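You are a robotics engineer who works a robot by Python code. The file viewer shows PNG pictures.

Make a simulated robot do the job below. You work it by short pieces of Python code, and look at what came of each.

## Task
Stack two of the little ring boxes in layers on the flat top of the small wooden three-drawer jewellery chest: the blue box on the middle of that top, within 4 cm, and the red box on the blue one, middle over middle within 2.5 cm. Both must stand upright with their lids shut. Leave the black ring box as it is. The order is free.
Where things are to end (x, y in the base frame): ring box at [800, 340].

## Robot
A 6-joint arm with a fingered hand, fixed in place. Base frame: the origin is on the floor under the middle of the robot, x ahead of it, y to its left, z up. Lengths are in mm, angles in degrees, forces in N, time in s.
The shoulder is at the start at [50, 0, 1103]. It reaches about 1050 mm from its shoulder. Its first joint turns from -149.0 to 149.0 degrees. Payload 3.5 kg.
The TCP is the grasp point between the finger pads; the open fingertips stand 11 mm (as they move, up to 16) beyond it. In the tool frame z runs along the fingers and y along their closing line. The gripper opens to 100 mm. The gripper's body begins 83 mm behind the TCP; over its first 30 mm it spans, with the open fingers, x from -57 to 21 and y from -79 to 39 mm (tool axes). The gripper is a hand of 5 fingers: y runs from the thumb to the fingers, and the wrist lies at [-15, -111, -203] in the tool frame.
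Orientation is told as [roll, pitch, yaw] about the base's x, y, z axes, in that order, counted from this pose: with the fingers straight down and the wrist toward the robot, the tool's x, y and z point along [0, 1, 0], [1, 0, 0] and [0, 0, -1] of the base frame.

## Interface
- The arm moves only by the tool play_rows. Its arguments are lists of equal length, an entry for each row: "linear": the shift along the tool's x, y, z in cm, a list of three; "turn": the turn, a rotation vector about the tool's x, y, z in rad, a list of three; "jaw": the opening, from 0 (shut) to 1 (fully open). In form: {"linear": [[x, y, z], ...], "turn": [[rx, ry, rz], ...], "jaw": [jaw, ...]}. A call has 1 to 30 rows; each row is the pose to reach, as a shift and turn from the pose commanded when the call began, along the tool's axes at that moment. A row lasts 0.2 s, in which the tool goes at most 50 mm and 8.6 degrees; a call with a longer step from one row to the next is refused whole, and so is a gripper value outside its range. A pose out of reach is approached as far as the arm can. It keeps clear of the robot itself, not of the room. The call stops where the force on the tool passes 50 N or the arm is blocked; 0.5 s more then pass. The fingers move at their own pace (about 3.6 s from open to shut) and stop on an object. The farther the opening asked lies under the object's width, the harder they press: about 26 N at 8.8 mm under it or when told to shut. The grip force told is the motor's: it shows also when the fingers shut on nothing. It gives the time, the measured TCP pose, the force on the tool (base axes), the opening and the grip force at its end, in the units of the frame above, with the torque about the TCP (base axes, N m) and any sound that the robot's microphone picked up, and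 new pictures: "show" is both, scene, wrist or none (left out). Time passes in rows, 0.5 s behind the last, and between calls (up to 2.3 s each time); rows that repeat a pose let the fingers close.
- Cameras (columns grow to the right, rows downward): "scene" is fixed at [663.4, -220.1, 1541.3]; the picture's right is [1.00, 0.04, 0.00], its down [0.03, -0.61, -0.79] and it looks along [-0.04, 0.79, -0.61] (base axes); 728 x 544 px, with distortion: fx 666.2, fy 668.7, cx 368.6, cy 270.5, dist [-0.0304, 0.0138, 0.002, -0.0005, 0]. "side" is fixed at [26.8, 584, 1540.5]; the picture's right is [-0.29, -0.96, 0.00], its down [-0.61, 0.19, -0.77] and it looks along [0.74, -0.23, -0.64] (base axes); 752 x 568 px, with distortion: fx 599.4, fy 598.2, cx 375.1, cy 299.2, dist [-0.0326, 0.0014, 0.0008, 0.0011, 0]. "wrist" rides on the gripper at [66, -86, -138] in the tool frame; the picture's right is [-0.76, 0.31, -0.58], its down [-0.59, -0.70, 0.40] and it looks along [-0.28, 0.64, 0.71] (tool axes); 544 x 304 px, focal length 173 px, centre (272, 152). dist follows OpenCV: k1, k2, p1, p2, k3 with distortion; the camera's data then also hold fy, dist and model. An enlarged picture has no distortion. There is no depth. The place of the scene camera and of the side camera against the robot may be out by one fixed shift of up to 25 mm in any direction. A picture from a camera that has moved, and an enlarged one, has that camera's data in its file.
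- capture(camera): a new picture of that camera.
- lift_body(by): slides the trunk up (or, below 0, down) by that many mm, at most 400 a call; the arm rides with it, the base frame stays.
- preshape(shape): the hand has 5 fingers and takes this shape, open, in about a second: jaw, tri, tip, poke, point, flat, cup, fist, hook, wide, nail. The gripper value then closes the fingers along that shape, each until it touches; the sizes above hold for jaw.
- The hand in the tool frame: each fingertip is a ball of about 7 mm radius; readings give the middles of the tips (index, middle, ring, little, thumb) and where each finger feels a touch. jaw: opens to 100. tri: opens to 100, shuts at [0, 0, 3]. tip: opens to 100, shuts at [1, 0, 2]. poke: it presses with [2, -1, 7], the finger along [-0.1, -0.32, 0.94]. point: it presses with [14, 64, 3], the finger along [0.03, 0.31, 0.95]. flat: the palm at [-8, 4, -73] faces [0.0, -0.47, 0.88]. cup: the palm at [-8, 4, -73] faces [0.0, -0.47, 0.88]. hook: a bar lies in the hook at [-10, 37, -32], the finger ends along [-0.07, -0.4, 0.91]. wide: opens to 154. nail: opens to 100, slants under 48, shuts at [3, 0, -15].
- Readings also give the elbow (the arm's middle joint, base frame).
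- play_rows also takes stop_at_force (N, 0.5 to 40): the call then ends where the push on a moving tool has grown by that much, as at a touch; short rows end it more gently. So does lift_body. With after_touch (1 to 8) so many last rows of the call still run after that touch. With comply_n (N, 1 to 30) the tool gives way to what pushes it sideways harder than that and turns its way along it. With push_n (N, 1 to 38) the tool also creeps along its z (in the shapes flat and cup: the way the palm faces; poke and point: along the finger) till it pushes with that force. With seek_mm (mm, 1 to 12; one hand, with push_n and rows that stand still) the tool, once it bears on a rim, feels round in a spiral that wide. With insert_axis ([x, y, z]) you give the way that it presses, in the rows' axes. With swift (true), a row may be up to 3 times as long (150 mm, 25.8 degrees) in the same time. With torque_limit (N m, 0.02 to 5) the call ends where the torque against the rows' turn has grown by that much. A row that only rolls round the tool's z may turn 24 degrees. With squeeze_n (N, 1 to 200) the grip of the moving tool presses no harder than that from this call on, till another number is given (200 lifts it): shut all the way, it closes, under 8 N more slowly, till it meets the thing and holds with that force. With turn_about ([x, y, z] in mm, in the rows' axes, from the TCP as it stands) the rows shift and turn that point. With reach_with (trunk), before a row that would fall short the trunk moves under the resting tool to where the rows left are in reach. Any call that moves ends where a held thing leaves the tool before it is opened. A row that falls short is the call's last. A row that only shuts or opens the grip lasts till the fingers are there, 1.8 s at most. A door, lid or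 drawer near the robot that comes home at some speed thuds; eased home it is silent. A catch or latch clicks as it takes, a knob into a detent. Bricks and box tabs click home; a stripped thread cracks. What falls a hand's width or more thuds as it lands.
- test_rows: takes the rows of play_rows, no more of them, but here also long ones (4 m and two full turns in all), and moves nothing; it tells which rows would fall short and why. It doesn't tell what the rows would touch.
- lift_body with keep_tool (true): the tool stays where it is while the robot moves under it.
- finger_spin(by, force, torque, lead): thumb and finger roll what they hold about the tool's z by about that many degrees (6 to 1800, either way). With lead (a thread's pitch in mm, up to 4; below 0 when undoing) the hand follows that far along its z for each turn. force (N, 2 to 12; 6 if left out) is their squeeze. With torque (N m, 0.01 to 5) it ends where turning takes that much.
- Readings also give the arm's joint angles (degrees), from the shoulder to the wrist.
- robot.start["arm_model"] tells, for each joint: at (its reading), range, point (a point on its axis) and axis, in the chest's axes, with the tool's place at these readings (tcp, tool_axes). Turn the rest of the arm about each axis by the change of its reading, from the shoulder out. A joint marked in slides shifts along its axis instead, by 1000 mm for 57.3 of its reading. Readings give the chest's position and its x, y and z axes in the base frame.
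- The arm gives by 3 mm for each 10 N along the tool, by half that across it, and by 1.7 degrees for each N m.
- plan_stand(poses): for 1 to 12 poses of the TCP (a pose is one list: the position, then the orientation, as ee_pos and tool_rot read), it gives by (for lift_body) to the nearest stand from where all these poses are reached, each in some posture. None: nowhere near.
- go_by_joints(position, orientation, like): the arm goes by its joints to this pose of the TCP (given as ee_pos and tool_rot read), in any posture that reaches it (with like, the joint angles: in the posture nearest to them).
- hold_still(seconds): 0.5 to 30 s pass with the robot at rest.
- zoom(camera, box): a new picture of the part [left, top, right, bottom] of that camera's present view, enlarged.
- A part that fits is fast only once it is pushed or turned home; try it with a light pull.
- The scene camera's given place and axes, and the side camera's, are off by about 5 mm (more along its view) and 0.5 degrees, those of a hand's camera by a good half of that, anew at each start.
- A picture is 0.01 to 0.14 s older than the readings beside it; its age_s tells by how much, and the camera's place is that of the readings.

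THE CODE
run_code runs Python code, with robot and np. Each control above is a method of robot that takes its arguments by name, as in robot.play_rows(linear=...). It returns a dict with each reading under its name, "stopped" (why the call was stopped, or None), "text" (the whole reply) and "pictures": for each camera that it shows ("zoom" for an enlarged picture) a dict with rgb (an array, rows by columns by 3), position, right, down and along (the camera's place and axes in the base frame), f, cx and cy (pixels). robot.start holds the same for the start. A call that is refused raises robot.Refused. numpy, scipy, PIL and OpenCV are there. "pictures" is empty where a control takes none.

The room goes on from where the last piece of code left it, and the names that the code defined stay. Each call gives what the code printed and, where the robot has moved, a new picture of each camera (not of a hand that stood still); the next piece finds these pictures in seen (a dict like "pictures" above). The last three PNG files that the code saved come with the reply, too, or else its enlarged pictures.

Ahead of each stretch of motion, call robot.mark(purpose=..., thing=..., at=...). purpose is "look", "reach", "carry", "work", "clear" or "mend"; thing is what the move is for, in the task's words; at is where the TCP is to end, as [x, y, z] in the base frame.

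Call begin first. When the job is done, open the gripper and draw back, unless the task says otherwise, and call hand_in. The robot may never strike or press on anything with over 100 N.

Request:
begin()

```text
The code runs in /workdir/runs/start0.
time: 0.0
ee_pos: [562.8, 260.3, 1186.4]
tool_rot: [-0.1, 0.0, 0.0]
force: [0.0, 0.0, 0.0]
wrist_torque: [-0.01, 0.04, 0.02]
opening: 99.7
gripper_force: 0.0
shape: jaw
fingertips: [[6.0, 54.5, -0.4], [-11.1, 56.5, 4.2], [-27.2, 57.2, 0.0], [-43.6, 53.3, -21.0], [-0.1, -57.6, 3.0]]
joint angles: [-31.3, 121.5, 0.0, 4.0, -18.2, -88.8, 26.3]
elbow: [375.0, 198.0, 1336.7]
trunk travel left (down, up): [-598.0, 112.0]
chest position: [0.3, 0.1, 1102.8]
chest axes: [[1.0, 0.0, -0.0004], [0.0, 1.0, -0.0013], [0.0004, 0.0013, 1.0]]
at 0 s; pictures: scene, wrist, side
```

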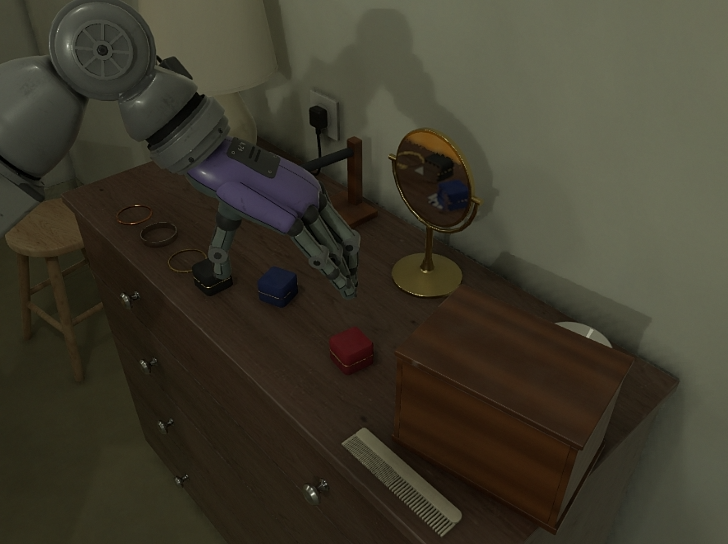

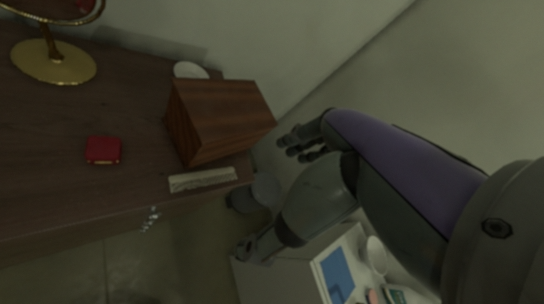

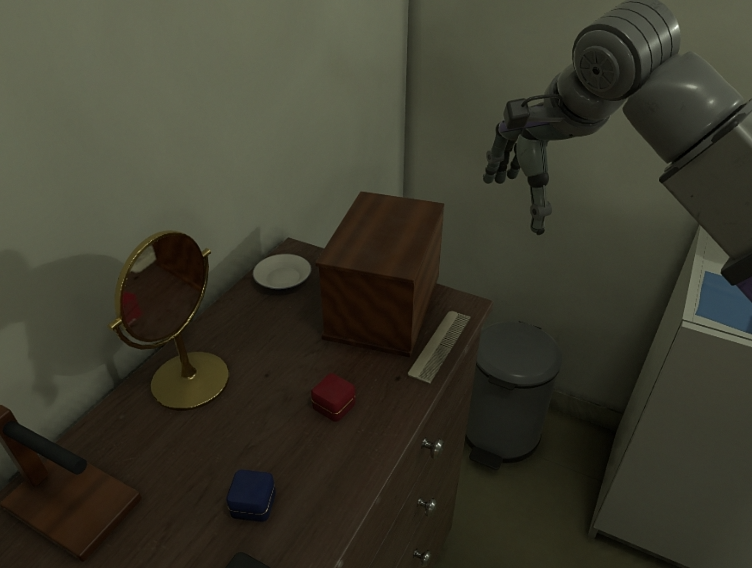

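```python
print(robot.start.keys())
print(robot.start['arm_model'])
for k,p in robot.start['pictures'].items():
    print(k,{a:b for a,b in p.items() if a!='rgb'})
from PIL import Image
Z={}
def zz(cam,box,name):
    r=robot.zoom(camera=cam,box=box)
    p=r['pictures']['zoom']; Z[name]=p
    Image.fromarray(np.asarray(p['rgb']).astype(np.uint8)).save(name+'.png')
    print(name,p['rgb'].shape,{a:b for a,b in p.items() if a!='rgb'})
zz('scene',[240,250,320,320],'sc_blue')
zz('scene',[310,315,390,385],'sc_red')
zz('scene',[380,270,660,544],'sc_chest')
```

```text
dict_keys(['stopped', 'text', 'time', 'ee_pos', 'tool_rot', 'force', 'wrist_torque', 'opening', 'gripper_force', 'shape', 'fingertips', 'joint angles', 'elbow', 'trunk travel left (down, up)', 'chest position', 'chest axes', 'pictures', 'arm_model'])
{'at': [-31.25, 121.52, 0.0, 4.03, -18.18, -88.8, 26.26], 'range': [[-147.0, 147.0], [38.0, 138.0], [0.0, 0.0], [0.0, 19.0], [-164.0, 164.0], [-115.0, 115.0], [-172.0, 172.0]], 'point': [[49.6, -1.2, -129.7], [49.5, -1.4, 0.3], [311.8, 157.6, 188.9], [377.6, 197.5, 236.2], [377.6, 197.5, 236.2], [450.5, 241.6, 288.6], [489.6, 241.7, 236.7]], 'axis': [[0.0004, 0.0013, -1.0], [0.5188, -0.8549, -0.0009], [0.0, 0.0, 0.0], [0.7285, 0.4416, 0.5237], [0.7285, 0.4416, 0.5237], [0.3533, -0.8972, 0.265], [0.6021, 0.0013, -0.7984]], 'slides': [False, False, False, True, False, False, False], 'tcp': [561.7, 257.0, 85.7], 'tool_axes': [[-0.0001, 1.0, 0.0015], [1.0, 0.0001, 0.0003], [0.0003, 0.0015, -1.0]]}
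scene {'position': array([ 663.4, -220.1, 1541.3]), 'right': array([0.999 , 0.0443, 0.    ]), 'down': array([ 0.027 , -0.6091, -0.7926]), 'along': array([-0.0351,  0.7919, -0.6097]), 'f': 666.2, 'cx': 368.6, 'cy': 270.5, 'fy': 668.7, 'dist': array([-0.0304,  0.0138,  0.002 , -0.0005,  0.    ]), 'model': 'radial', 'age_s': 0.078}
wrist {'position': array([ 476.4,  326.2, 1324.2]), 'right': array([ 0.3063, -0.7559,  0.5785]), 'down': array([-0.7048, -0.5886, -0.396 ]), 'along': array([ 0.6399, -0.2864, -0.7131]), 'f': 173.2, 'cx': 272.0, 'cy': 152.0, 'age_s': 0.027}
side {'position': array([  26.8,  584. , 1540.5]), 'right': array([-0.2937, -0.9559,  0.    ]), 'down': array([-0.6104,  0.1875, -0.7696]), 'along': array([ 0.7356, -0.226 , -0.6386]), 'f': 599.4, 'cx': 375.1, 'cy': 299.2, 'fy': 598.2, 'dist': array([-0.0326,  0.0014,  0.0008,  0.0011,  0.    ]), 'model': 'radial', 'age_s': 0.07}
sc_blue (543, 728, 3) {'position': array([ 663.4, -220.1, 1541.3]), 'right': array([0.999 , 0.0443, 0.    ]), 'down': array([ 0.027 , -0.6091, -0.7926]), 'along': array([-0.0351,  0.7919, -0.6097]), 'f': 5177.3, 'cx': 1052.9, 'cy': 159.3, 'age_s': 0.078}
sc_red (543, 728, 3) {'position': array([ 663.4, -220.1, 1541.3]), 'right': array([0.999 , 0.0443, 0.    ]), 'down': array([ 0.027 , -0.6091, -0.7926]), 'along': array([-0.0351,  0.7919, -0.6097]), 'f': 5183.5, 'cx': 508.7, 'cy': -344.9, 'age_s': 0.078}
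sc_chest (543, 728, 3) {'position': array([ 663.4, -220.1, 1541.3]), 'right': array([0.999 , 0.0443, 0.    ]), 'down': array([ 0.027 , -0.6091, -0.7926]), 'along': array([-0.0351,  0.7919, -0.6097]), 'f': 1315.3, 'cx': 62.6, 'cy': 1.3, 'age_s': 0.078}
at 0 s; pictures: sc_blue.png, sc_red.png, sc_chest.png
```

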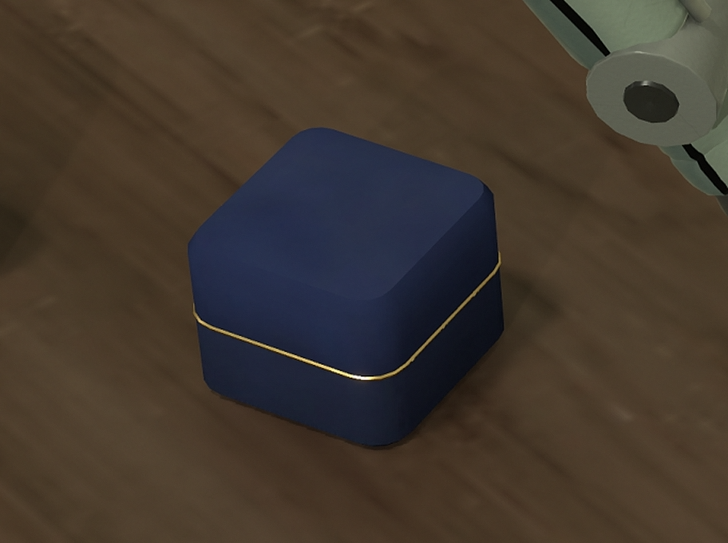

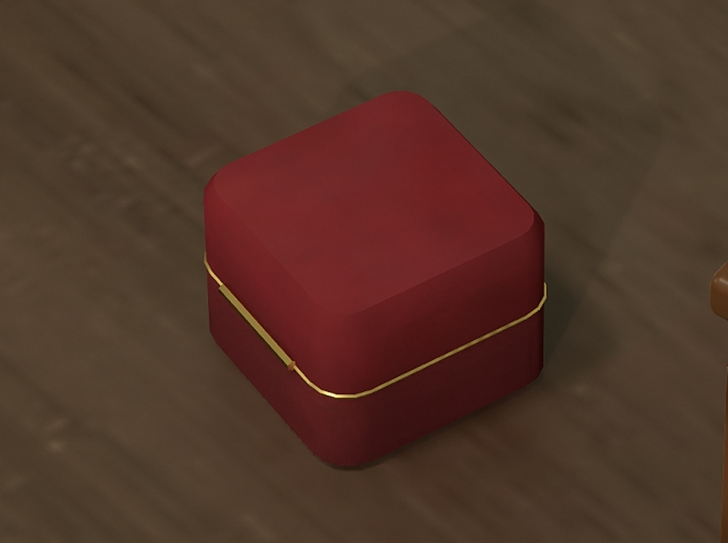

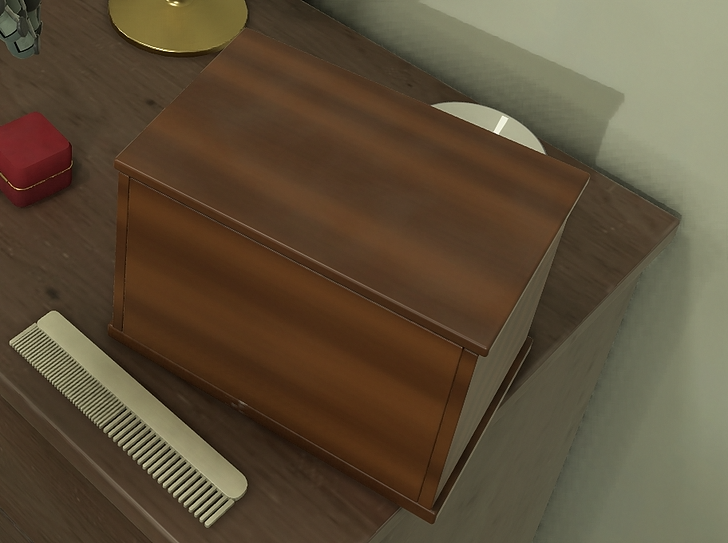

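```python
zz('side',[205,455,295,530],'si_blue')
zz('side',[290,360,380,435],'si_red')
zz('side',[280,180,490,370],'si_chest')
```

```text
si_blue (567, 752, 3) {'position': array([  26.8,  584. , 1540.5]), 'right': array([-0.2937, -0.9559,  0.    ]), 'down': array([-0.6104,  0.1875, -0.7696]), 'along': array([ 0.7356, -0.226 , -0.6386]), 'f': 4446.6, 'cx': 1310.3, 'cy': -1160.8, 'age_s': 0.07}
si_red (567, 752, 3) {'position': array([  26.8,  584. , 1540.5]), 'right': array([-0.2937, -0.9559,  0.    ]), 'down': array([-0.6104,  0.1875, -0.7696]), 'along': array([ 0.7356, -0.226 , -0.6386]), 'f': 4507.8, 'cx': 678.4, 'cy': -458.2, 'age_s': 0.07}
si_chest (567, 752, 3) {'position': array([  26.8,  584. , 1540.5]), 'right': array([-0.2937, -0.9559,  0.    ]), 'down': array([-0.6104,  0.1875, -0.7696]), 'along': array([ 0.7356, -0.226 , -0.6386]), 'f': 1781.5, 'cx': 346.5, 'cy': 356.1, 'age_s': 0.07}
at 0 s; pictures: si_blue.png, si_red.png, si_chest.png
```

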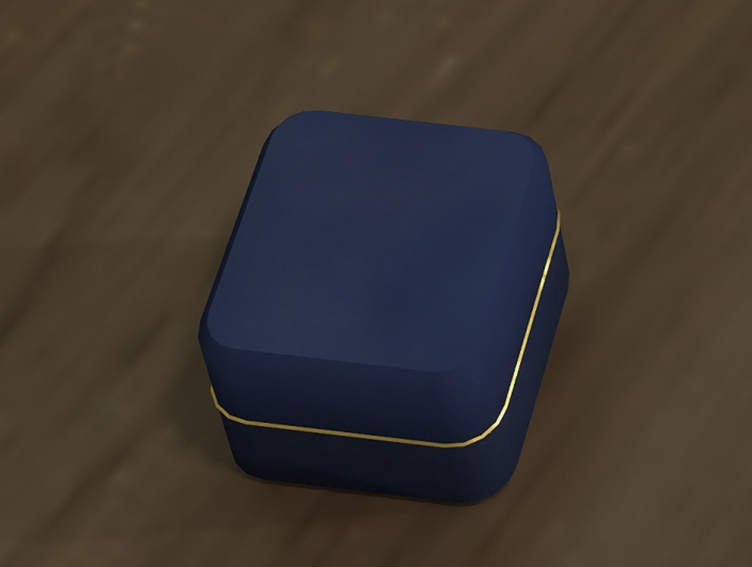

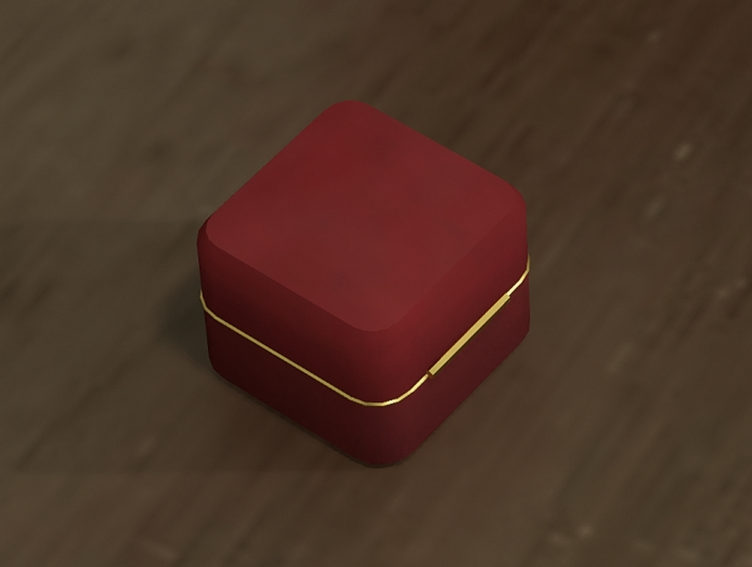

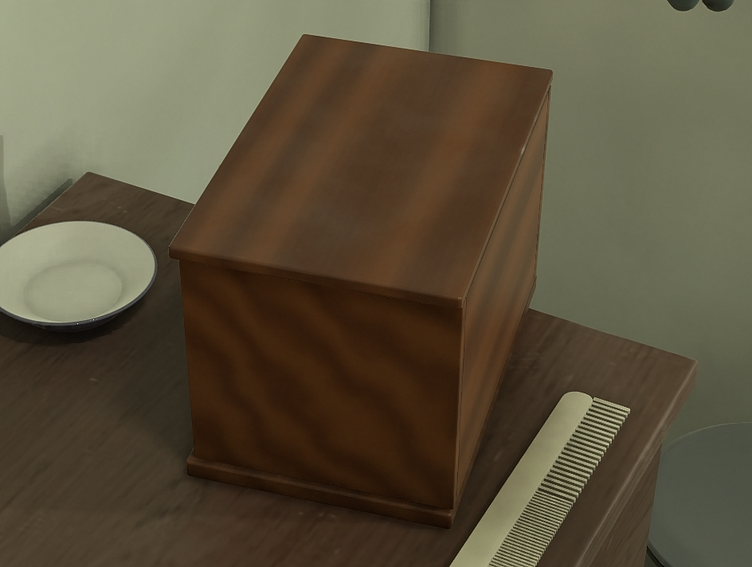

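```python
def ray(p,uv):
    d=np.array(p['along'])+np.array(p['right'])*(uv[0]-p['cx'])/p['f']+np.array(p['down'])*(uv[1]-p['cy'])/p.get('fy',p['f'])
    return np.array(p['position'],float),d/np.linalg.norm(d)
def tri(*obs):
    A=np.zeros((3,3));b=np.zeros(3);R=[]
    for p,uv in obs:
        o,d=ray(p,uv);M=np.eye(3)-np.outer(d,d);A+=M;b+=M@o;R.append((o,M))
    x=np.linalg.solve(A,b)
    return x,[round(float(np.linalg.norm(M@(x-o))),1) for o,M in R]
def proj(p,X):
    X=np.atleast_2d(X)-p['position'];z=X@p['along']
    return np.stack([p['cx']+p['f']*(X@p['right'])/z,p['cy']+p.get('fy',p['f'])*(X@p['down'])/z],1)
def onz(p,uv,z):
    o,d=ray(p,uv);return o+d*(z-o[2])/d[2]
np.set_printoptions(precision=1,suppress=True)
cs=[((115,160),(463,300)),((245,28),(169,248)),((590,176),(304,34)),((487,349),(553,70))]
C=[]
for a,b in cs:
    x,e=tri((Z['sc_chest'],a),(Z['si_chest'],b));C.append(x);print(x,e)
print('centre',np.mean(C,0))
print('base',tri((Z['sc_chest'],(108,334)),(Z['si_chest'],(452,528))))
print('table corner',tri((Z['sc_chest'],(681,215)),(Z['si_chest'],(88,172))))
print('blue top',tri((Z['sc_blue'],(341,212)),(Z['si_blue'],(375,240))))
print('red top',tri((Z['sc_red'],(374,202)),(Z['si_red'],(362,214))))
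zz('scene',[190,190,380,320],'sc_hand')
zz('side',[465,120,585,245],'si_hand')
zz('wrist',[0,0,300,220],'wr0')
```

```text
[ 669.1  327.3 1004.6] [0.5, 0.5]
[ 753.  455. 1004.] [0.4, 0.4]
[ 941.8  329.1 1003.7] [1.0, 1.0]
[ 856.6  202.7 1005.3] [0.7, 0.7]
centre [ 805.1  328.5 1004.4]
base (array([668.4, 327. , 847.4]), [0.5, 0.5])
table corner (array([1076.1,  451.6,  844.7]), [1.4, 1.4])
blue top (array([479.4, 610. , 882.8]), [0.9, 0.9])
red top (array([607.9, 469.8, 882.7]), [0.3, 0.3])
sc_hand (543, 728, 3) {'position': array([ 663.4, -220.1, 1541.3]), 'right': array([1., 0., 0.]), 'down': array([ 0. , -0.6, -0.8]), 'along': array([-0. ,  0.8, -0.6]), 'f': 2545.8, 'cx': 684.2, 'cy': 330.9, 'age_s': 0.078}
si_hand (567, 752, 3) {'position': array([  26.8,  584. , 1540.5]), 'right': array([-0.3, -1. ,  0. ]), 'down': array([-0.6,  0.2, -0.8]), 'along': array([ 0.7, -0.2, -0.6]), 'f': 2686.2, 'cx': -298.8, 'cy': 810.6, 'age_s': 0.07}
wr0 (304, 544, 3) {'position': array([ 476.4,  326.2, 1324.2]), 'right': array([ 0.3, -0.8,  0.6]), 'down': array([-0.7, -0.6, -0.4]), 'along': array([ 0.6, -0.3, -0.7]), 'f': 239.4, 'cx': 375.9, 'cy': 210.0, 'age_s': 0.027}
at 0 s; pictures: sc_hand.png, si_hand.png, wr0.png
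```

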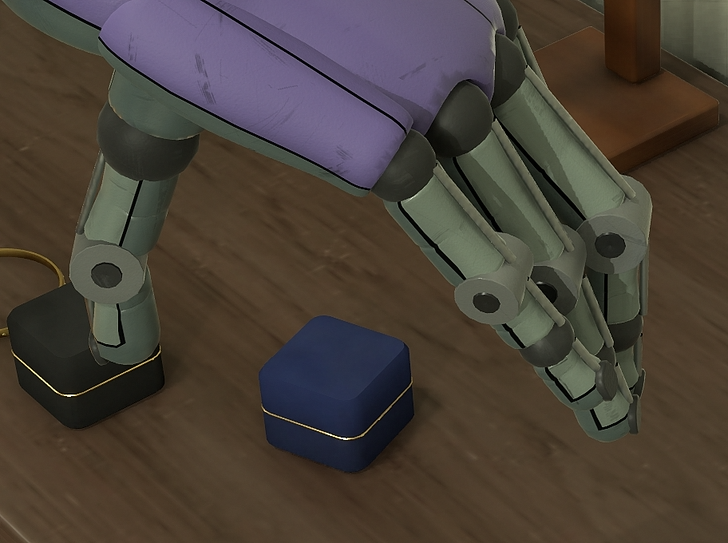

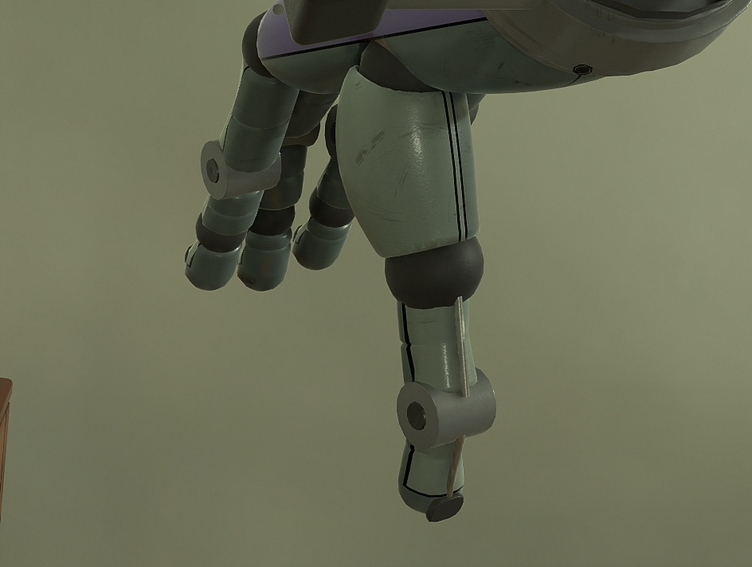

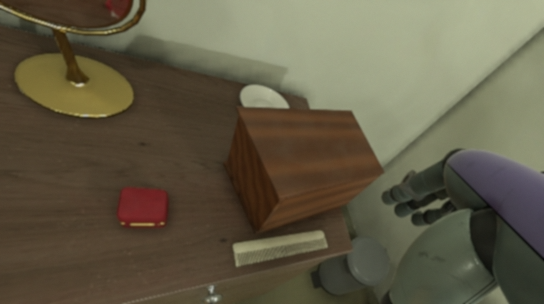

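```python
from scipy.spatial.transform import Rotation as Rot
from PIL import ImageDraw
R0=np.array([[0,1,0],[1,0,0],[0,0,-1.]]).T
def Rof(rpy): return Rot.from_euler('xyz',rpy,degrees=True).as_matrix()@R0
def rpyof(R): return Rot.from_matrix(R@R0.T).as_euler('xyz',degrees=True)
s=robot.start
def tips(r): return np.array(r['ee_pos'])+np.array(r['fingertips'])@Rof(r['tool_rot']).T
T=tips(s);print(T)
def draw(p,pts,name,rad=None,col='yellow',scale=1,gain=1.0):
    im=Image.fromarray(np.clip(np.asarray(p['rgb'])*gain,0,255).astype(np.uint8))
    if scale!=1: im=im.resize((im.width*scale,im.height*scale),Image.BICUBIC)
    d=ImageDraw.Draw(im)
    for X in np.atleast_2d(pts):
        u,v=proj(p,X)[0]*scale
        r=3 if rad is None else scale*rad*p['f']/((X-p['position'])@p['along'])
        d.ellipse([u-r,v-r,u+r,v+r],outline=col)
    im.save(name+'.png')
draw(Z['sc_hand'],T,'a',7);draw(Z['si_hand'],T,'b',7)
draw(Z['wr0'],np.vstack([T,C,[607.9,469.8,882.7],[668.4,327,847.4],[1076.1,451.6,844.7]]),'c',scale=2)
print(proj(Z['sc_hand'],T),proj(Z['si_hand'],T))
```

```text
[[ 617.3  266.3 1186.8]
 [ 619.3  249.2 1182.2]
 [ 620.   233.1 1186.4]
 [ 616.1  216.7 1207.5]
 [ 505.2  260.2 1183.4]]
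[[580.7 261.1]
 [584.2 320.5]
 [581.4 348.7]
 [555.3 318.1]
 [107.9 275.5]] [[179.2 268.3]
 [231.1 271. ]
 [285.  247.8]
 [356.9 175.9]
 [396.3 490.2]]
at 0 s; pictures: a.png, b.png, c.png
```

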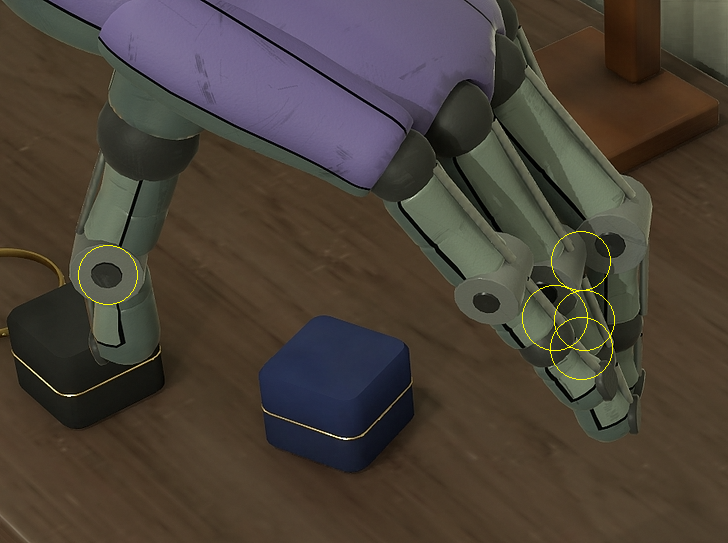

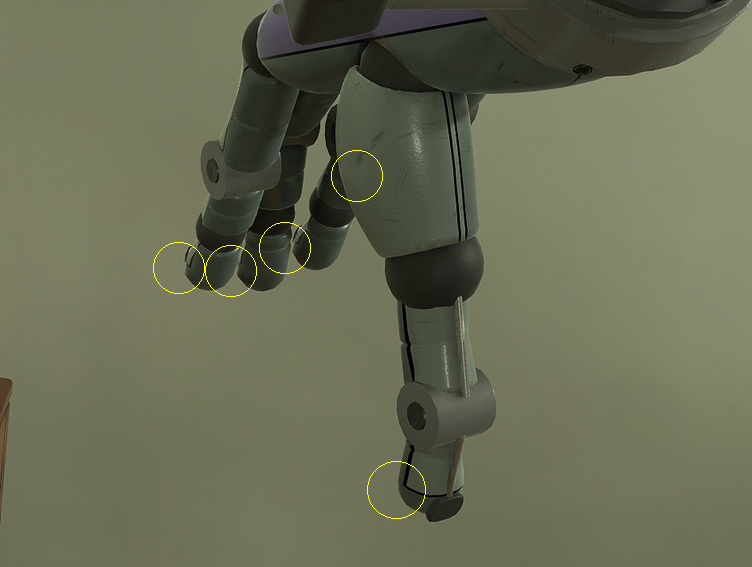

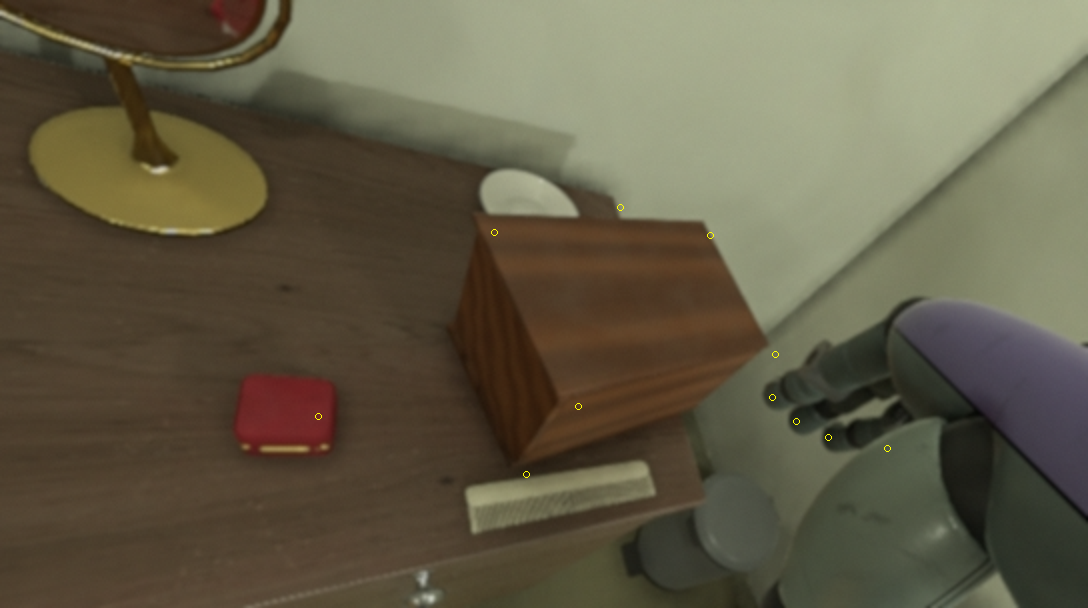

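```python
x,e=tri((Z['sc_hand'],(130,335)),(Z['si_hand'],(430,489)));print(T[4]-x,e)
x,e=tri((Z['sc_hand'],(605,411)),(Z['si_hand'],(319,245)));print(T[2]-x,e)
from scipy.optimize import least_squares
obs=[('sc_hand',4,(130,335)),('si_hand',4,(430,489)),('sc_hand',2,(605,411)),('si_hand',2,(319,245)),('si_hand',1,(263,267)),('si_hand',0,(211,266)),('sc_hand',3,(579,379))]
def f(sh): return np.concatenate([proj(Z[n],T[i]-sh)[0]-uv for n,i,uv in obs])
r=least_squares(f,[0,0,0]);SH=r.x;print(SH,r.fun)
pts=np.vstack([C,[607.9,469.8,882.7],[668.4,327,847.4],[1076.1,451.6,844.7]])+SH
print(pts, pts[:4].mean(0))
draw(Z['wr0'],pts,'c',scale=2)
```

```text
[-7.3 14.3  6.8] [0.3, 0.3]
[-6.6 15.   5.2] [0.5, 0.5]
[-6.8 14.3  5.6] [-3.6 -3.2  1.  -3.2  2.7 -2.2 -1.7  2.8  1.3  3.6  2.6  1.9  3.4  1.6]
[[ 662.3  341.6 1010.3]
 [ 746.2  469.3 1009.7]
 [ 935.   343.3 1009.3]
 [ 849.8  217.  1011. ]
 [ 601.1  484.1  888.3]
 [ 661.6  341.3  853. ]
 [1069.3  465.9  850.3]] [ 798.3  342.8 1010.1]
at 0 s; pictures: c.png
```

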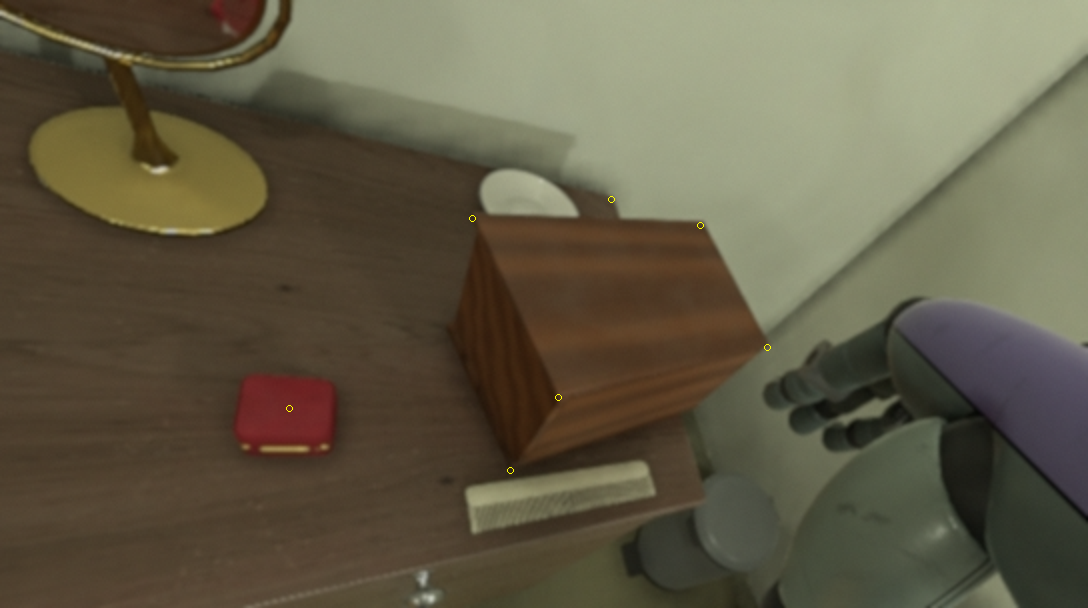

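```python
def gold(p,box):
    a=np.asarray(p['rgb']).astype(int)
    m=(a[...,0]>110)&(a[...,1]>95)&(a[...,0]-a[...,2]>45)
    v,u=np.nonzero(m);k=(u>box[0])&(u<box[2])&(v>box[1])&(v<box[3])
    return np.stack([u[k],v[k]],1)[::3]+0.0
def onzv(p,uv,z):
    d=p['along']+np.outer((uv[:,0]-p['cx'])/p['f'],p['right'])+np.outer((uv[:,1]-p['cy'])/p['f'],p['down'])
    o=p['position']+SH
    return o+d*((z-o[2])/d[:,2])[:,None]
def sd(P,cx,cy,yaw,a,b,r):
    c,s_=np.cos(np.radians(yaw)),np.sin(np.radians(yaw))
    q=P[:,:2]-[cx,cy];q=np.abs(np.stack([q@[c,s_],q@[-s_,c]],1))-[a/2-r,b/2-r]
    return np.linalg.norm(np.maximum(q,0),axis=1)+np.minimum(q.max(1),0)-r
for nm,b1,b2,c0 in [('blue',(185,240,510,390),(200,200,570,460),(472.6,624.3)),('red',(195,240,555,410),(190,240,540,420),(601,484))]:
    g1=gold(Z['sc_'+nm],b1);g2=gold(Z['si_'+nm],b2)
    best=None
    for y0 in (0,22,45,67):
        def f(x): return np.concatenate([sd(onzv(Z['sc_'+nm],g1,x[6]),*x[:6]),sd(onzv(Z['si_'+nm],g2,x[6])+[x[7],x[7],0],*x[:6])])
        r=least_squares(f,[*c0,y0,50,50,9,870,0],loss='soft_l1',f_scale=.3)
        if best is None or r.cost<best.cost: best=r
    print(nm,best.x,best.cost,len(g1),len(g2))
# top edges
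for n,uvs in [('si_blue',[(310,110),(520,133),(225,349),(440,372),(275,130),(208,320)]),('si_red',[(330,107),(212,217),(218,250),(355,328),(392,324),(510,210),(505,180),(367,104)])]:
    print(n,onzv(Z[n],np.array(uvs,float),888.3))
zz('scene',[180,240,260,305],'sc_black')
zz('scene',[290,110,500,310],'sc_mirror')
zz('side',[0,220,260,568],'si_mirror')
```

```text
blue [472.9 624.9  65.6  50.4  50.4   8.6 870.1   0.9] 10.879239908972743 308 474
red [601.1 484.5  36.6  50.8  50.3   9.  870.2   0.3] 34.19383429419791 489 537
si_blue [[500.6 630.9 888.3]
 [485.4 597.1 888.3]
 [458.6 650.2 888.3]
 [444.  617.  888.3]
 [498.3 637.2 888.3]
 [464.8 652.2 888.3]]
si_red [[630.1 483.2 888.3]
 [608.6 511.9 888.3]
 [600.  512.6 888.3]
 [573.5 492.1 888.3]
 [572.3 485.2 888.3]
 [593.4 456.3 888.3]
 [601.2 455.1 888.3]
 [628.7 476.  888.3]]
sc_black (543, 728, 3) {'position': array([ 663.4, -220.1, 1541.3]), 'right': array([1., 0., 0.]), 'down': array([ 0. , -0.6, -0.8]), 'along': array([-0. ,  0.8, -0.6]), 'f': 5571.6, 'cx': 1608.6, 'cy': 255.5, 'age_s': 0.078}
sc_mirror (543, 728, 3) {'position': array([ 663.4, -220.1, 1541.3]), 'right': array([1., 0., 0.]), 'down': array([ 0. , -0.6, -0.8]), 'along': array([-0. ,  0.8, -0.6]), 'f': 1807.5, 'cx': 291.8, 'cy': 435.9, 'age_s': 0.078}
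si_mirror (567, 752, 3) {'position': array([  26.8,  584. , 1540.5]), 'right': array([-0.3, -1. ,  0. ]), 'down': array([-0.6,  0.2, -0.8]), 'along': array([ 0.7, -0.2, -0.6]), 'f': 956.6, 'cx': 650.6, 'cy': 128.8, 'age_s': 0.07}
at 0 s; pictures: sc_black.png, sc_mirror.png, si_mirror.png
```

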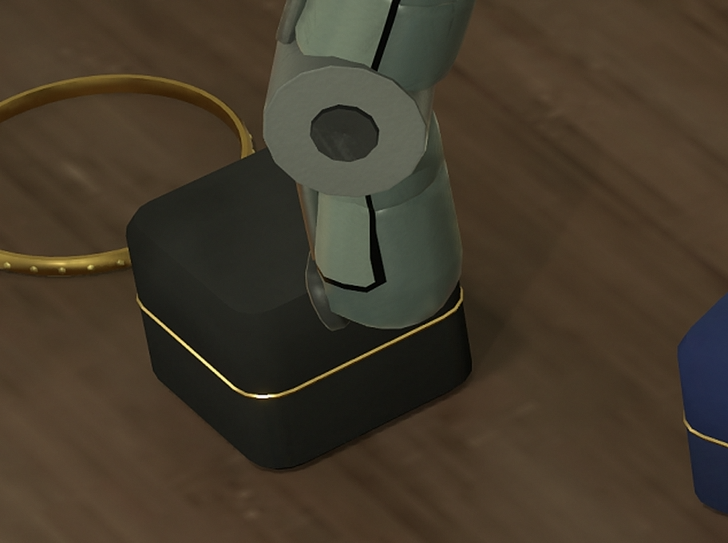

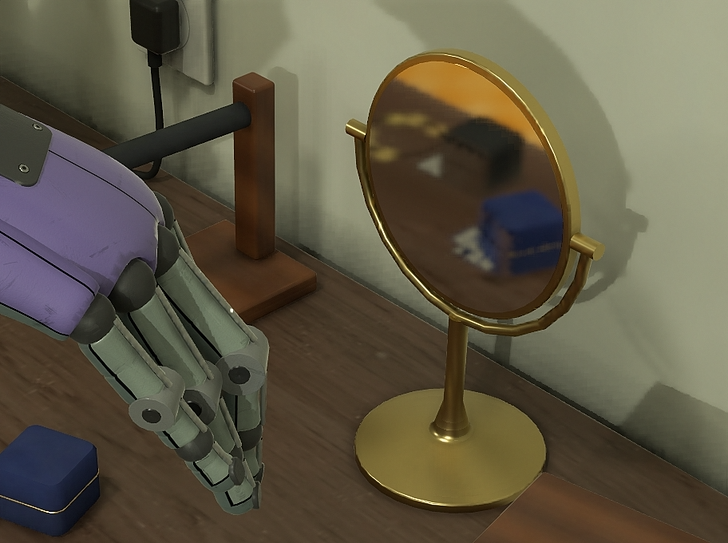

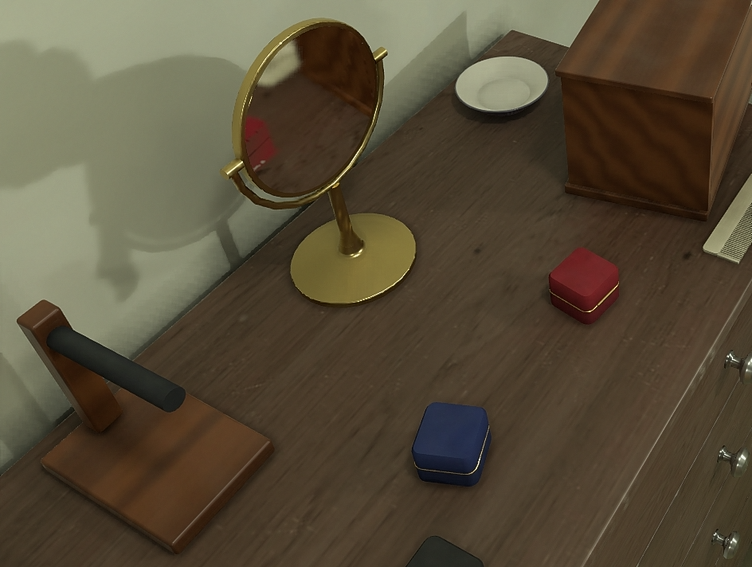

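```python
print('mirror base',tri((Z['sc_mirror'],(450,430)),(Z['si_mirror'],(352,247)))[0]+SH)
print('mirror pivots',tri((Z['sc_mirror'],(350,125)),(Z['si_mirror'],(227,172))),tri((Z['sc_mirror'],(600,252)),(Z['si_mirror'],(385,51))))
print('post',tri((Z['sc_mirror'],(253,82)),(Z['si_mirror'],(39,314))))
print('bar end',onz(Z['si_mirror'],(175,400),965)+SH)
print('black band',onzv(Z['sc_black'],np.array([(137,298),(263,397),(462,295)],float),870))
# bottom edge height of the boxes
for n,uv,c in [('sc_blue',(290,421),(472.9,624.9,65.6)),('si_blue',(350,490),(472.9,624.9,65.6)),('sc_red',(450,420),(601.1,484.5,36.6)),('si_red',(280,413),(601.1,484.5,36.6))]:
    print(n,[(z,round(float(sd(onzv(Z[n],np.array([uv],float),z),*c,50,50,9)[0]),1)) for z in (846,848,850,852,854)])
from scipy.spatial.transform import Slerp
def Ry(yaw): return Rof([0,0,yaw])
cmd={'p':np.array(s['ee_pos'],float),'R':Rof(s['tool_rot'])}
def rows(poses,jaws):
    p0,Rr=cmd['p'],cmd['R']
    return dict(linear=[(Rr.T@(p-p0)/10).tolist() for p,R in poses],turn=[Rot.from_matrix(Rr.T@R).as_rotvec().tolist() for p,R in poses],jaw=[float(j) for j in jaws])
def play(poses,jaws,**kw):
    r=robot.play_rows(**rows(poses,jaws),**kw)
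    if r['stopped']: cmd['p'],cmd['R']=np.array(r['ee_pos'],float),Rof(r['tool_rot'])
    else: cmd['p'],cmd['R']=np.array(poses[-1][0],float),poses[-1][1]
    print(r['text']);return r
def bez(P,t):
    P=[np.array(p,float) for p in P]
    while len(P)>1: P=[a*(1-t)+b*t for a,b in zip(P[:-1],P[1:])]
    return P[0]
def prof(n,ramp=0.3):
    t=(np.arange(n)+.5)/n;v=np.minimum(1,np.minimum(t,1-t)/ramp);v=np.sin(v*np.pi/2);return np.cumsum(v)/v.sum()
def path(ctrl,R1,n,r0=0.0,r1=1.0,ramp=0.3):
    ts=np.linspace(0,1,400);X=np.array([bez([cmd['p']]+list(ctrl),t) for t in ts])
    L=np.r_[0,np.cumsum(np.linalg.norm(np.diff(X,axis=0),axis=1))];u=prof(n,ramp)
    sl=Slerp([0,1],Rot.from_matrix([cmd['R'],R1]))
    out=[(np.array([np.interp(a*L[-1],L,X[:,k]) for k in range(3)]),sl(float(np.clip((a-r0)/(r1-r0),0,1))).as_matrix()) for a in u]
    PP=[(cmd['p'],cmd['R'])]+out
    print('len',round(L[-1]),'max step',round(max(np.linalg.norm(b[0]-a[0]) for a,b in zip(PP,PP[1:])),1),round(max(np.degrees(Rot.from_matrix(a[1].T@b[1]).magnitude()) for a,b in zip(PP,PP[1:])),1))
    return out
blue=np.array([472.9,624.9,0]);red=np.array([601.1,484.5,0]);tgt=np.array([799,341.8,0])
Rb=Ry(65.6);Rr_=Ry(36.6)
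gb=blue+Rb@[2,0,0];gr=red+Rr_@[2,0,0]
up=lambda p,z:np.array([p[0],p[1],z],float)
P1=path([[520,440,1130],up(gb,1030),up(gb,925)],Rb,14,0,0.9)
for p,R in P1: print(p,rpyof(R))
print(robot.test_rows(**rows(P1+[(up(gb,868),Rb)],[1]*15))['text'])
print(robot.plan_stand(poses=[[*up(gb,868),0,0,65.6],[*up(gr,868),0,0,36.6],[*up(tgt,1028),0,0,56.6],[*up(tgt,1150),0,0,56.6]])['text'])
```

```text
mirror base [715.  686.6 867.8]
mirror pivots (array([ 655.2,  738.3, 1035.9]), [0.2, 0.2]) (array([ 790.2,  605.5, 1033.8]), [0.5, 0.5])
post (array([588.4, 878. , 992.2]), [0.8, 0.8])
bar end [495.9 801.4 970.6]
black band [[328.1 646.8 870. ]
 [360.3 617.2 870. ]
 [392.  650.6 870. ]]
sc_blue [(846, -5.0), (848, -3.1), (850, -1.3), (852, 0.6), (854, 2.5)]
si_blue [(846, -2.7), (848, -1.6), (850, -0.6), (852, 0.5), (854, 1.6)]
sc_red [(846, -5.4), (848, -3.8), (850, -2.1), (852, -0.5), (854, 1.1)]
si_red [(846, -3.6), (848, -2.4), (850, -1.2), (852, 0.0), (854, 1.2)]
len 480 max step 43.7 6.6
[ 561.   267.9 1184. ] [-0.1  0.   1.2]
[ 555.8  289.4 1176.9] [-0.1  0.   4.8]
[ 548.   321.8 1165.5] [-0.1  0.  10.1]
[ 538.6  360.2 1150.6] [-0.1  0.  16.5]
[ 528.9  399.4 1133.8] [-0.1  0.  23.2]
[ 519.3  437.9 1115.4] [-0.1  0.  29.8]
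[ 509.8  475.5 1095.2] [-0.   0.  36.4]
[ 500.5  512.  1072.9] [-0.   0.  43.1]
[ 491.6  546.7 1047.9] [-0.   0.  49.7]
[ 483.3  578.7 1019.3] [-0.   0.  56.4]
[476.5 605.  987. ] [-0.   0.  62.8]
[472.4 620.5 955.8] [ 0.   0.  65.6]
[471.2 625.4 933.1] [ 0.   0.  65.6]
[471.1 625.7 925. ] [ 0.   0.  65.6]
every row is in reach
fingertips at the last pose, as now bent (base frame): [[488.0, 677.0, 870.0], [504.0, 672.0, 866.0], [520.0, 665.0, 870.0], [532.0, 655.0, 891.0], [447.0, 572.0, 867.0]]
by: 100.0
at 0 s; pictures: scene, wrist, side
```

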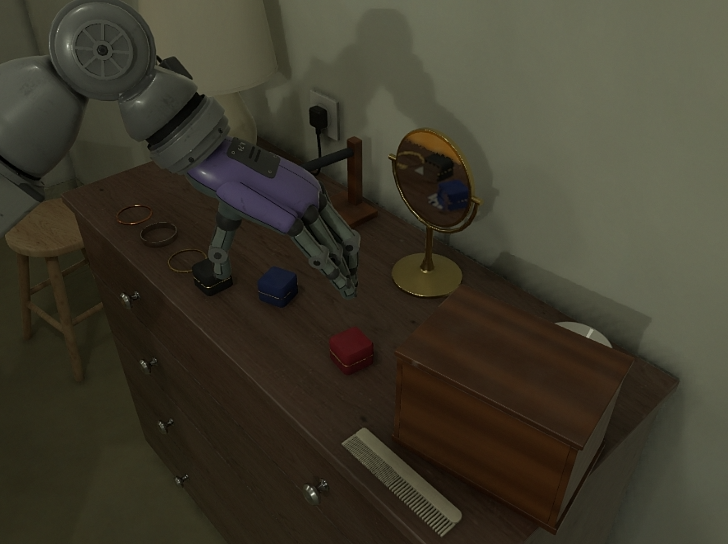

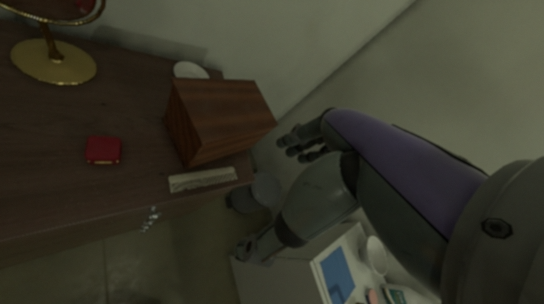

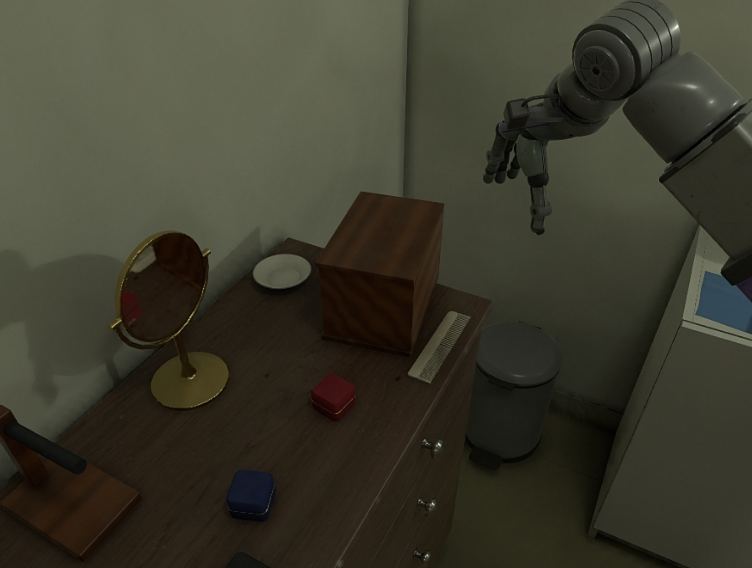

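```python
for nm,p,y in [('blue',up(gb,868),65.6),('red',up(gr,868),36.6),('t',up(tgt,1028),56.6),('t',up(tgt,1028),36.6),('t',up(tgt,1110),56.6),('t',up(tgt,1110),36.6),('t',up(tgt,1150),56.6),('t',up(tgt,1150),36.6)]:
    print(nm,p,y,robot.plan_stand(poses=[[*p,0,0,y]])['text'],'|',robot.test_rows(**rows([(p,Ry(y))],[1]))['text'].split('\n')[0])
seq=[(up(gb,868),Rb),(up(gb,1000),Rb),(np.array([600,450,1070.]),Ry(50)),(up(tgt,1070),Ry(36.6)),(up(tgt,1028),Ry(36.6)),(up(tgt,1100),Ry(36.6)),(up(gr,1100),Rr_),(up(gr,868),Rr_)]
print(robot.test_rows(**rows(seq,[1]*len(seq)))['text'])
```

```text
blue [471.1 625.7 868. ] 65.6 by: 0.0 | every row is in reach
red [599.9 486.1 868. ] 36.6 by: 0.0 | every row is in reach
t [ 799.   341.8 1028. ] 56.6 by: 100.0 | every row is in reach
t [ 799.   341.8 1028. ] 36.6 by: 100.0 | every row is in reach
t [ 799.   341.8 1110. ] 56.6 by: 100.0 | every row is in reach
t [ 799.   341.8 1110. ] 36.6 by: 100.0 | every row is in reach
t [ 799.   341.8 1150. ] 56.6 by: 100.0 | every row is in reach
t [ 799.   341.8 1150. ] 36.6 by: 100.0 | every row is in reach
every row is in reach
fingertips at the last pose, as now bent (base frame): [[640.0, 523.0, 870.0], [652.0, 510.0, 866.0], [662.0, 497.0, 870.0], [667.0, 482.0, 890.0], [553.0, 451.0, 866.0]]
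at 0 s; pictures: scene, wrist, side
```

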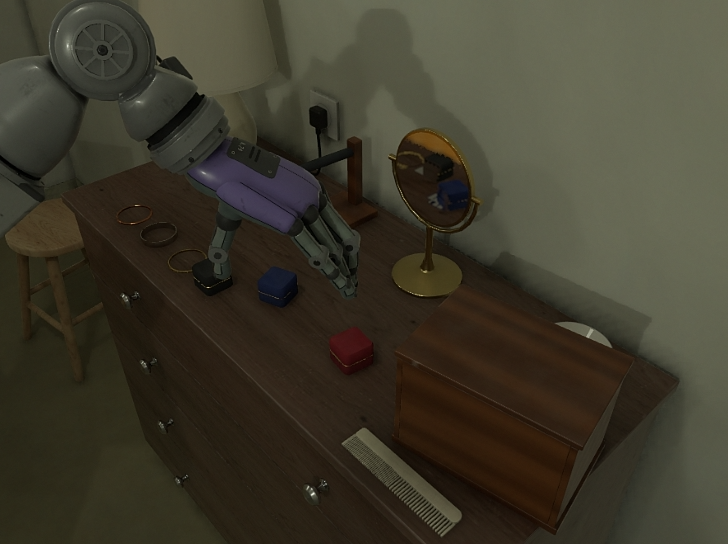

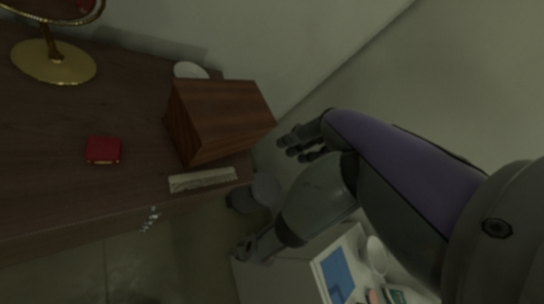

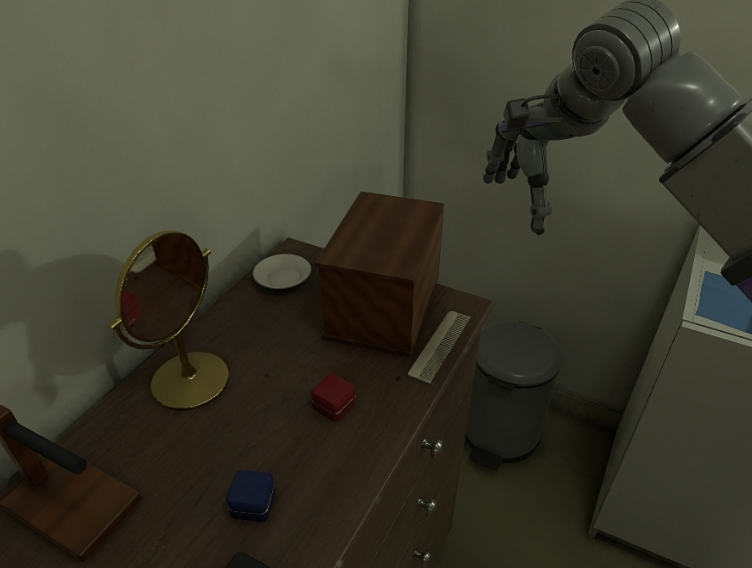

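```python
robot.mark(purpose='reach',thing='blue ring box',at=up(gb,868).tolist())
r=robot.preshape(shape='tri');print(r['text'])
r=play(P1,[0.76]*len(P1))
def sh(p): 
    q=dict(p);q['position']=np.array(p['position'])+SH;return q
def zat(cam,X,half,name):
    p=sh(robot.start['pictures'][cam]);u,v=proj(p,X)[0]
    H,W=p['rgb'].shape[:2]
    box=[max(0,int(u-half)),max(0,int(v-half*.75)),min(W,int(u+half)),min(H,int(v+half*.75))]
    q=robot.zoom(camera=cam,box=box)['pictures']['zoom'];Z[name]=q;return sh(q)
T=tips(r);print(T)
draw(zat('scene',up(blue,905),80,'a'),T,'a',7,gain=1.3);draw(zat('side',up(blue,905),100,'b'),T,'b',7,gain=1.3)
```

```text
time: 0.9
ee_pos: [562.3, 260.4, 1186.6]
tool_rot: [-0.1, 0.0, 0.0]
force: [-0.1, -0.2, 0.4]
wrist_torque: [0.01, 0.01, 0.04]
opening: 99.8
gripper_force: 0.0
shape: tri
fingertips: [[8.6, 54.7, -0.3], [-8.7, 56.9, 4.2], [-23.4, -15.7, -35.1], [-35.5, -13.5, -41.0], [-0.1, -57.6, 3.0]]
joint angles: [-31.3, 121.6, 0.0, 4.0, -18.3, -88.9, 26.3]
elbow: [374.6, 198.6, 1337.0]
trunk travel left (down, up): [-598.0, 112.0]
chest position: [0.3, 0.1, 1102.8]
chest axes: [[1.0, 0.0, -0.0004], [0.0, 1.0, -0.0013], [0.0004, 0.0013, 1.0]]
time: 4.8
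ee_pos: [470.7, 625.1, 928.3]
tool_rot: [-0.2, -0.1, 65.6]
force: [-1.1, 1.0, 0.1]
wrist_torque: [0.03, -0.05, 0.0]
opening: 72.9
gripper_force: 0.1
shape: tri
fingertips: [[9.3, 44.9, 2.5], [-8.6, 44.8, 4.2], [-23.4, -16.7, -40.4], [-33.2, -16.1, -47.5], [0.1, -45.2, 3.7]]
joint angles: [-53.1, 92.6, 0.0, 9.5, 8.8, -56.5, -15.0]
elbow: [377.2, 437.4, 1126.1]
joints allow a turn about the tool's z of: [130.0, -70.0]
trunk travel left (down, up): [-598.0, 112.0]
chest position: [0.4, 1.2, 1101.9]
chest axes: [[1.0, 0.0, -0.0003], [0.0, 1.0, -0.0019], [0.0003, 0.0019, 1.0]]
[[480.8 669.8 925.8]
 [497.1 662.3 924.2]
 [485.  600.2 968.8]
 [494.1 596.7 975.9]
 [452.  584.  924.5]]
at 5 s; pictures: scene, wrist, side, a.png, b.png
```

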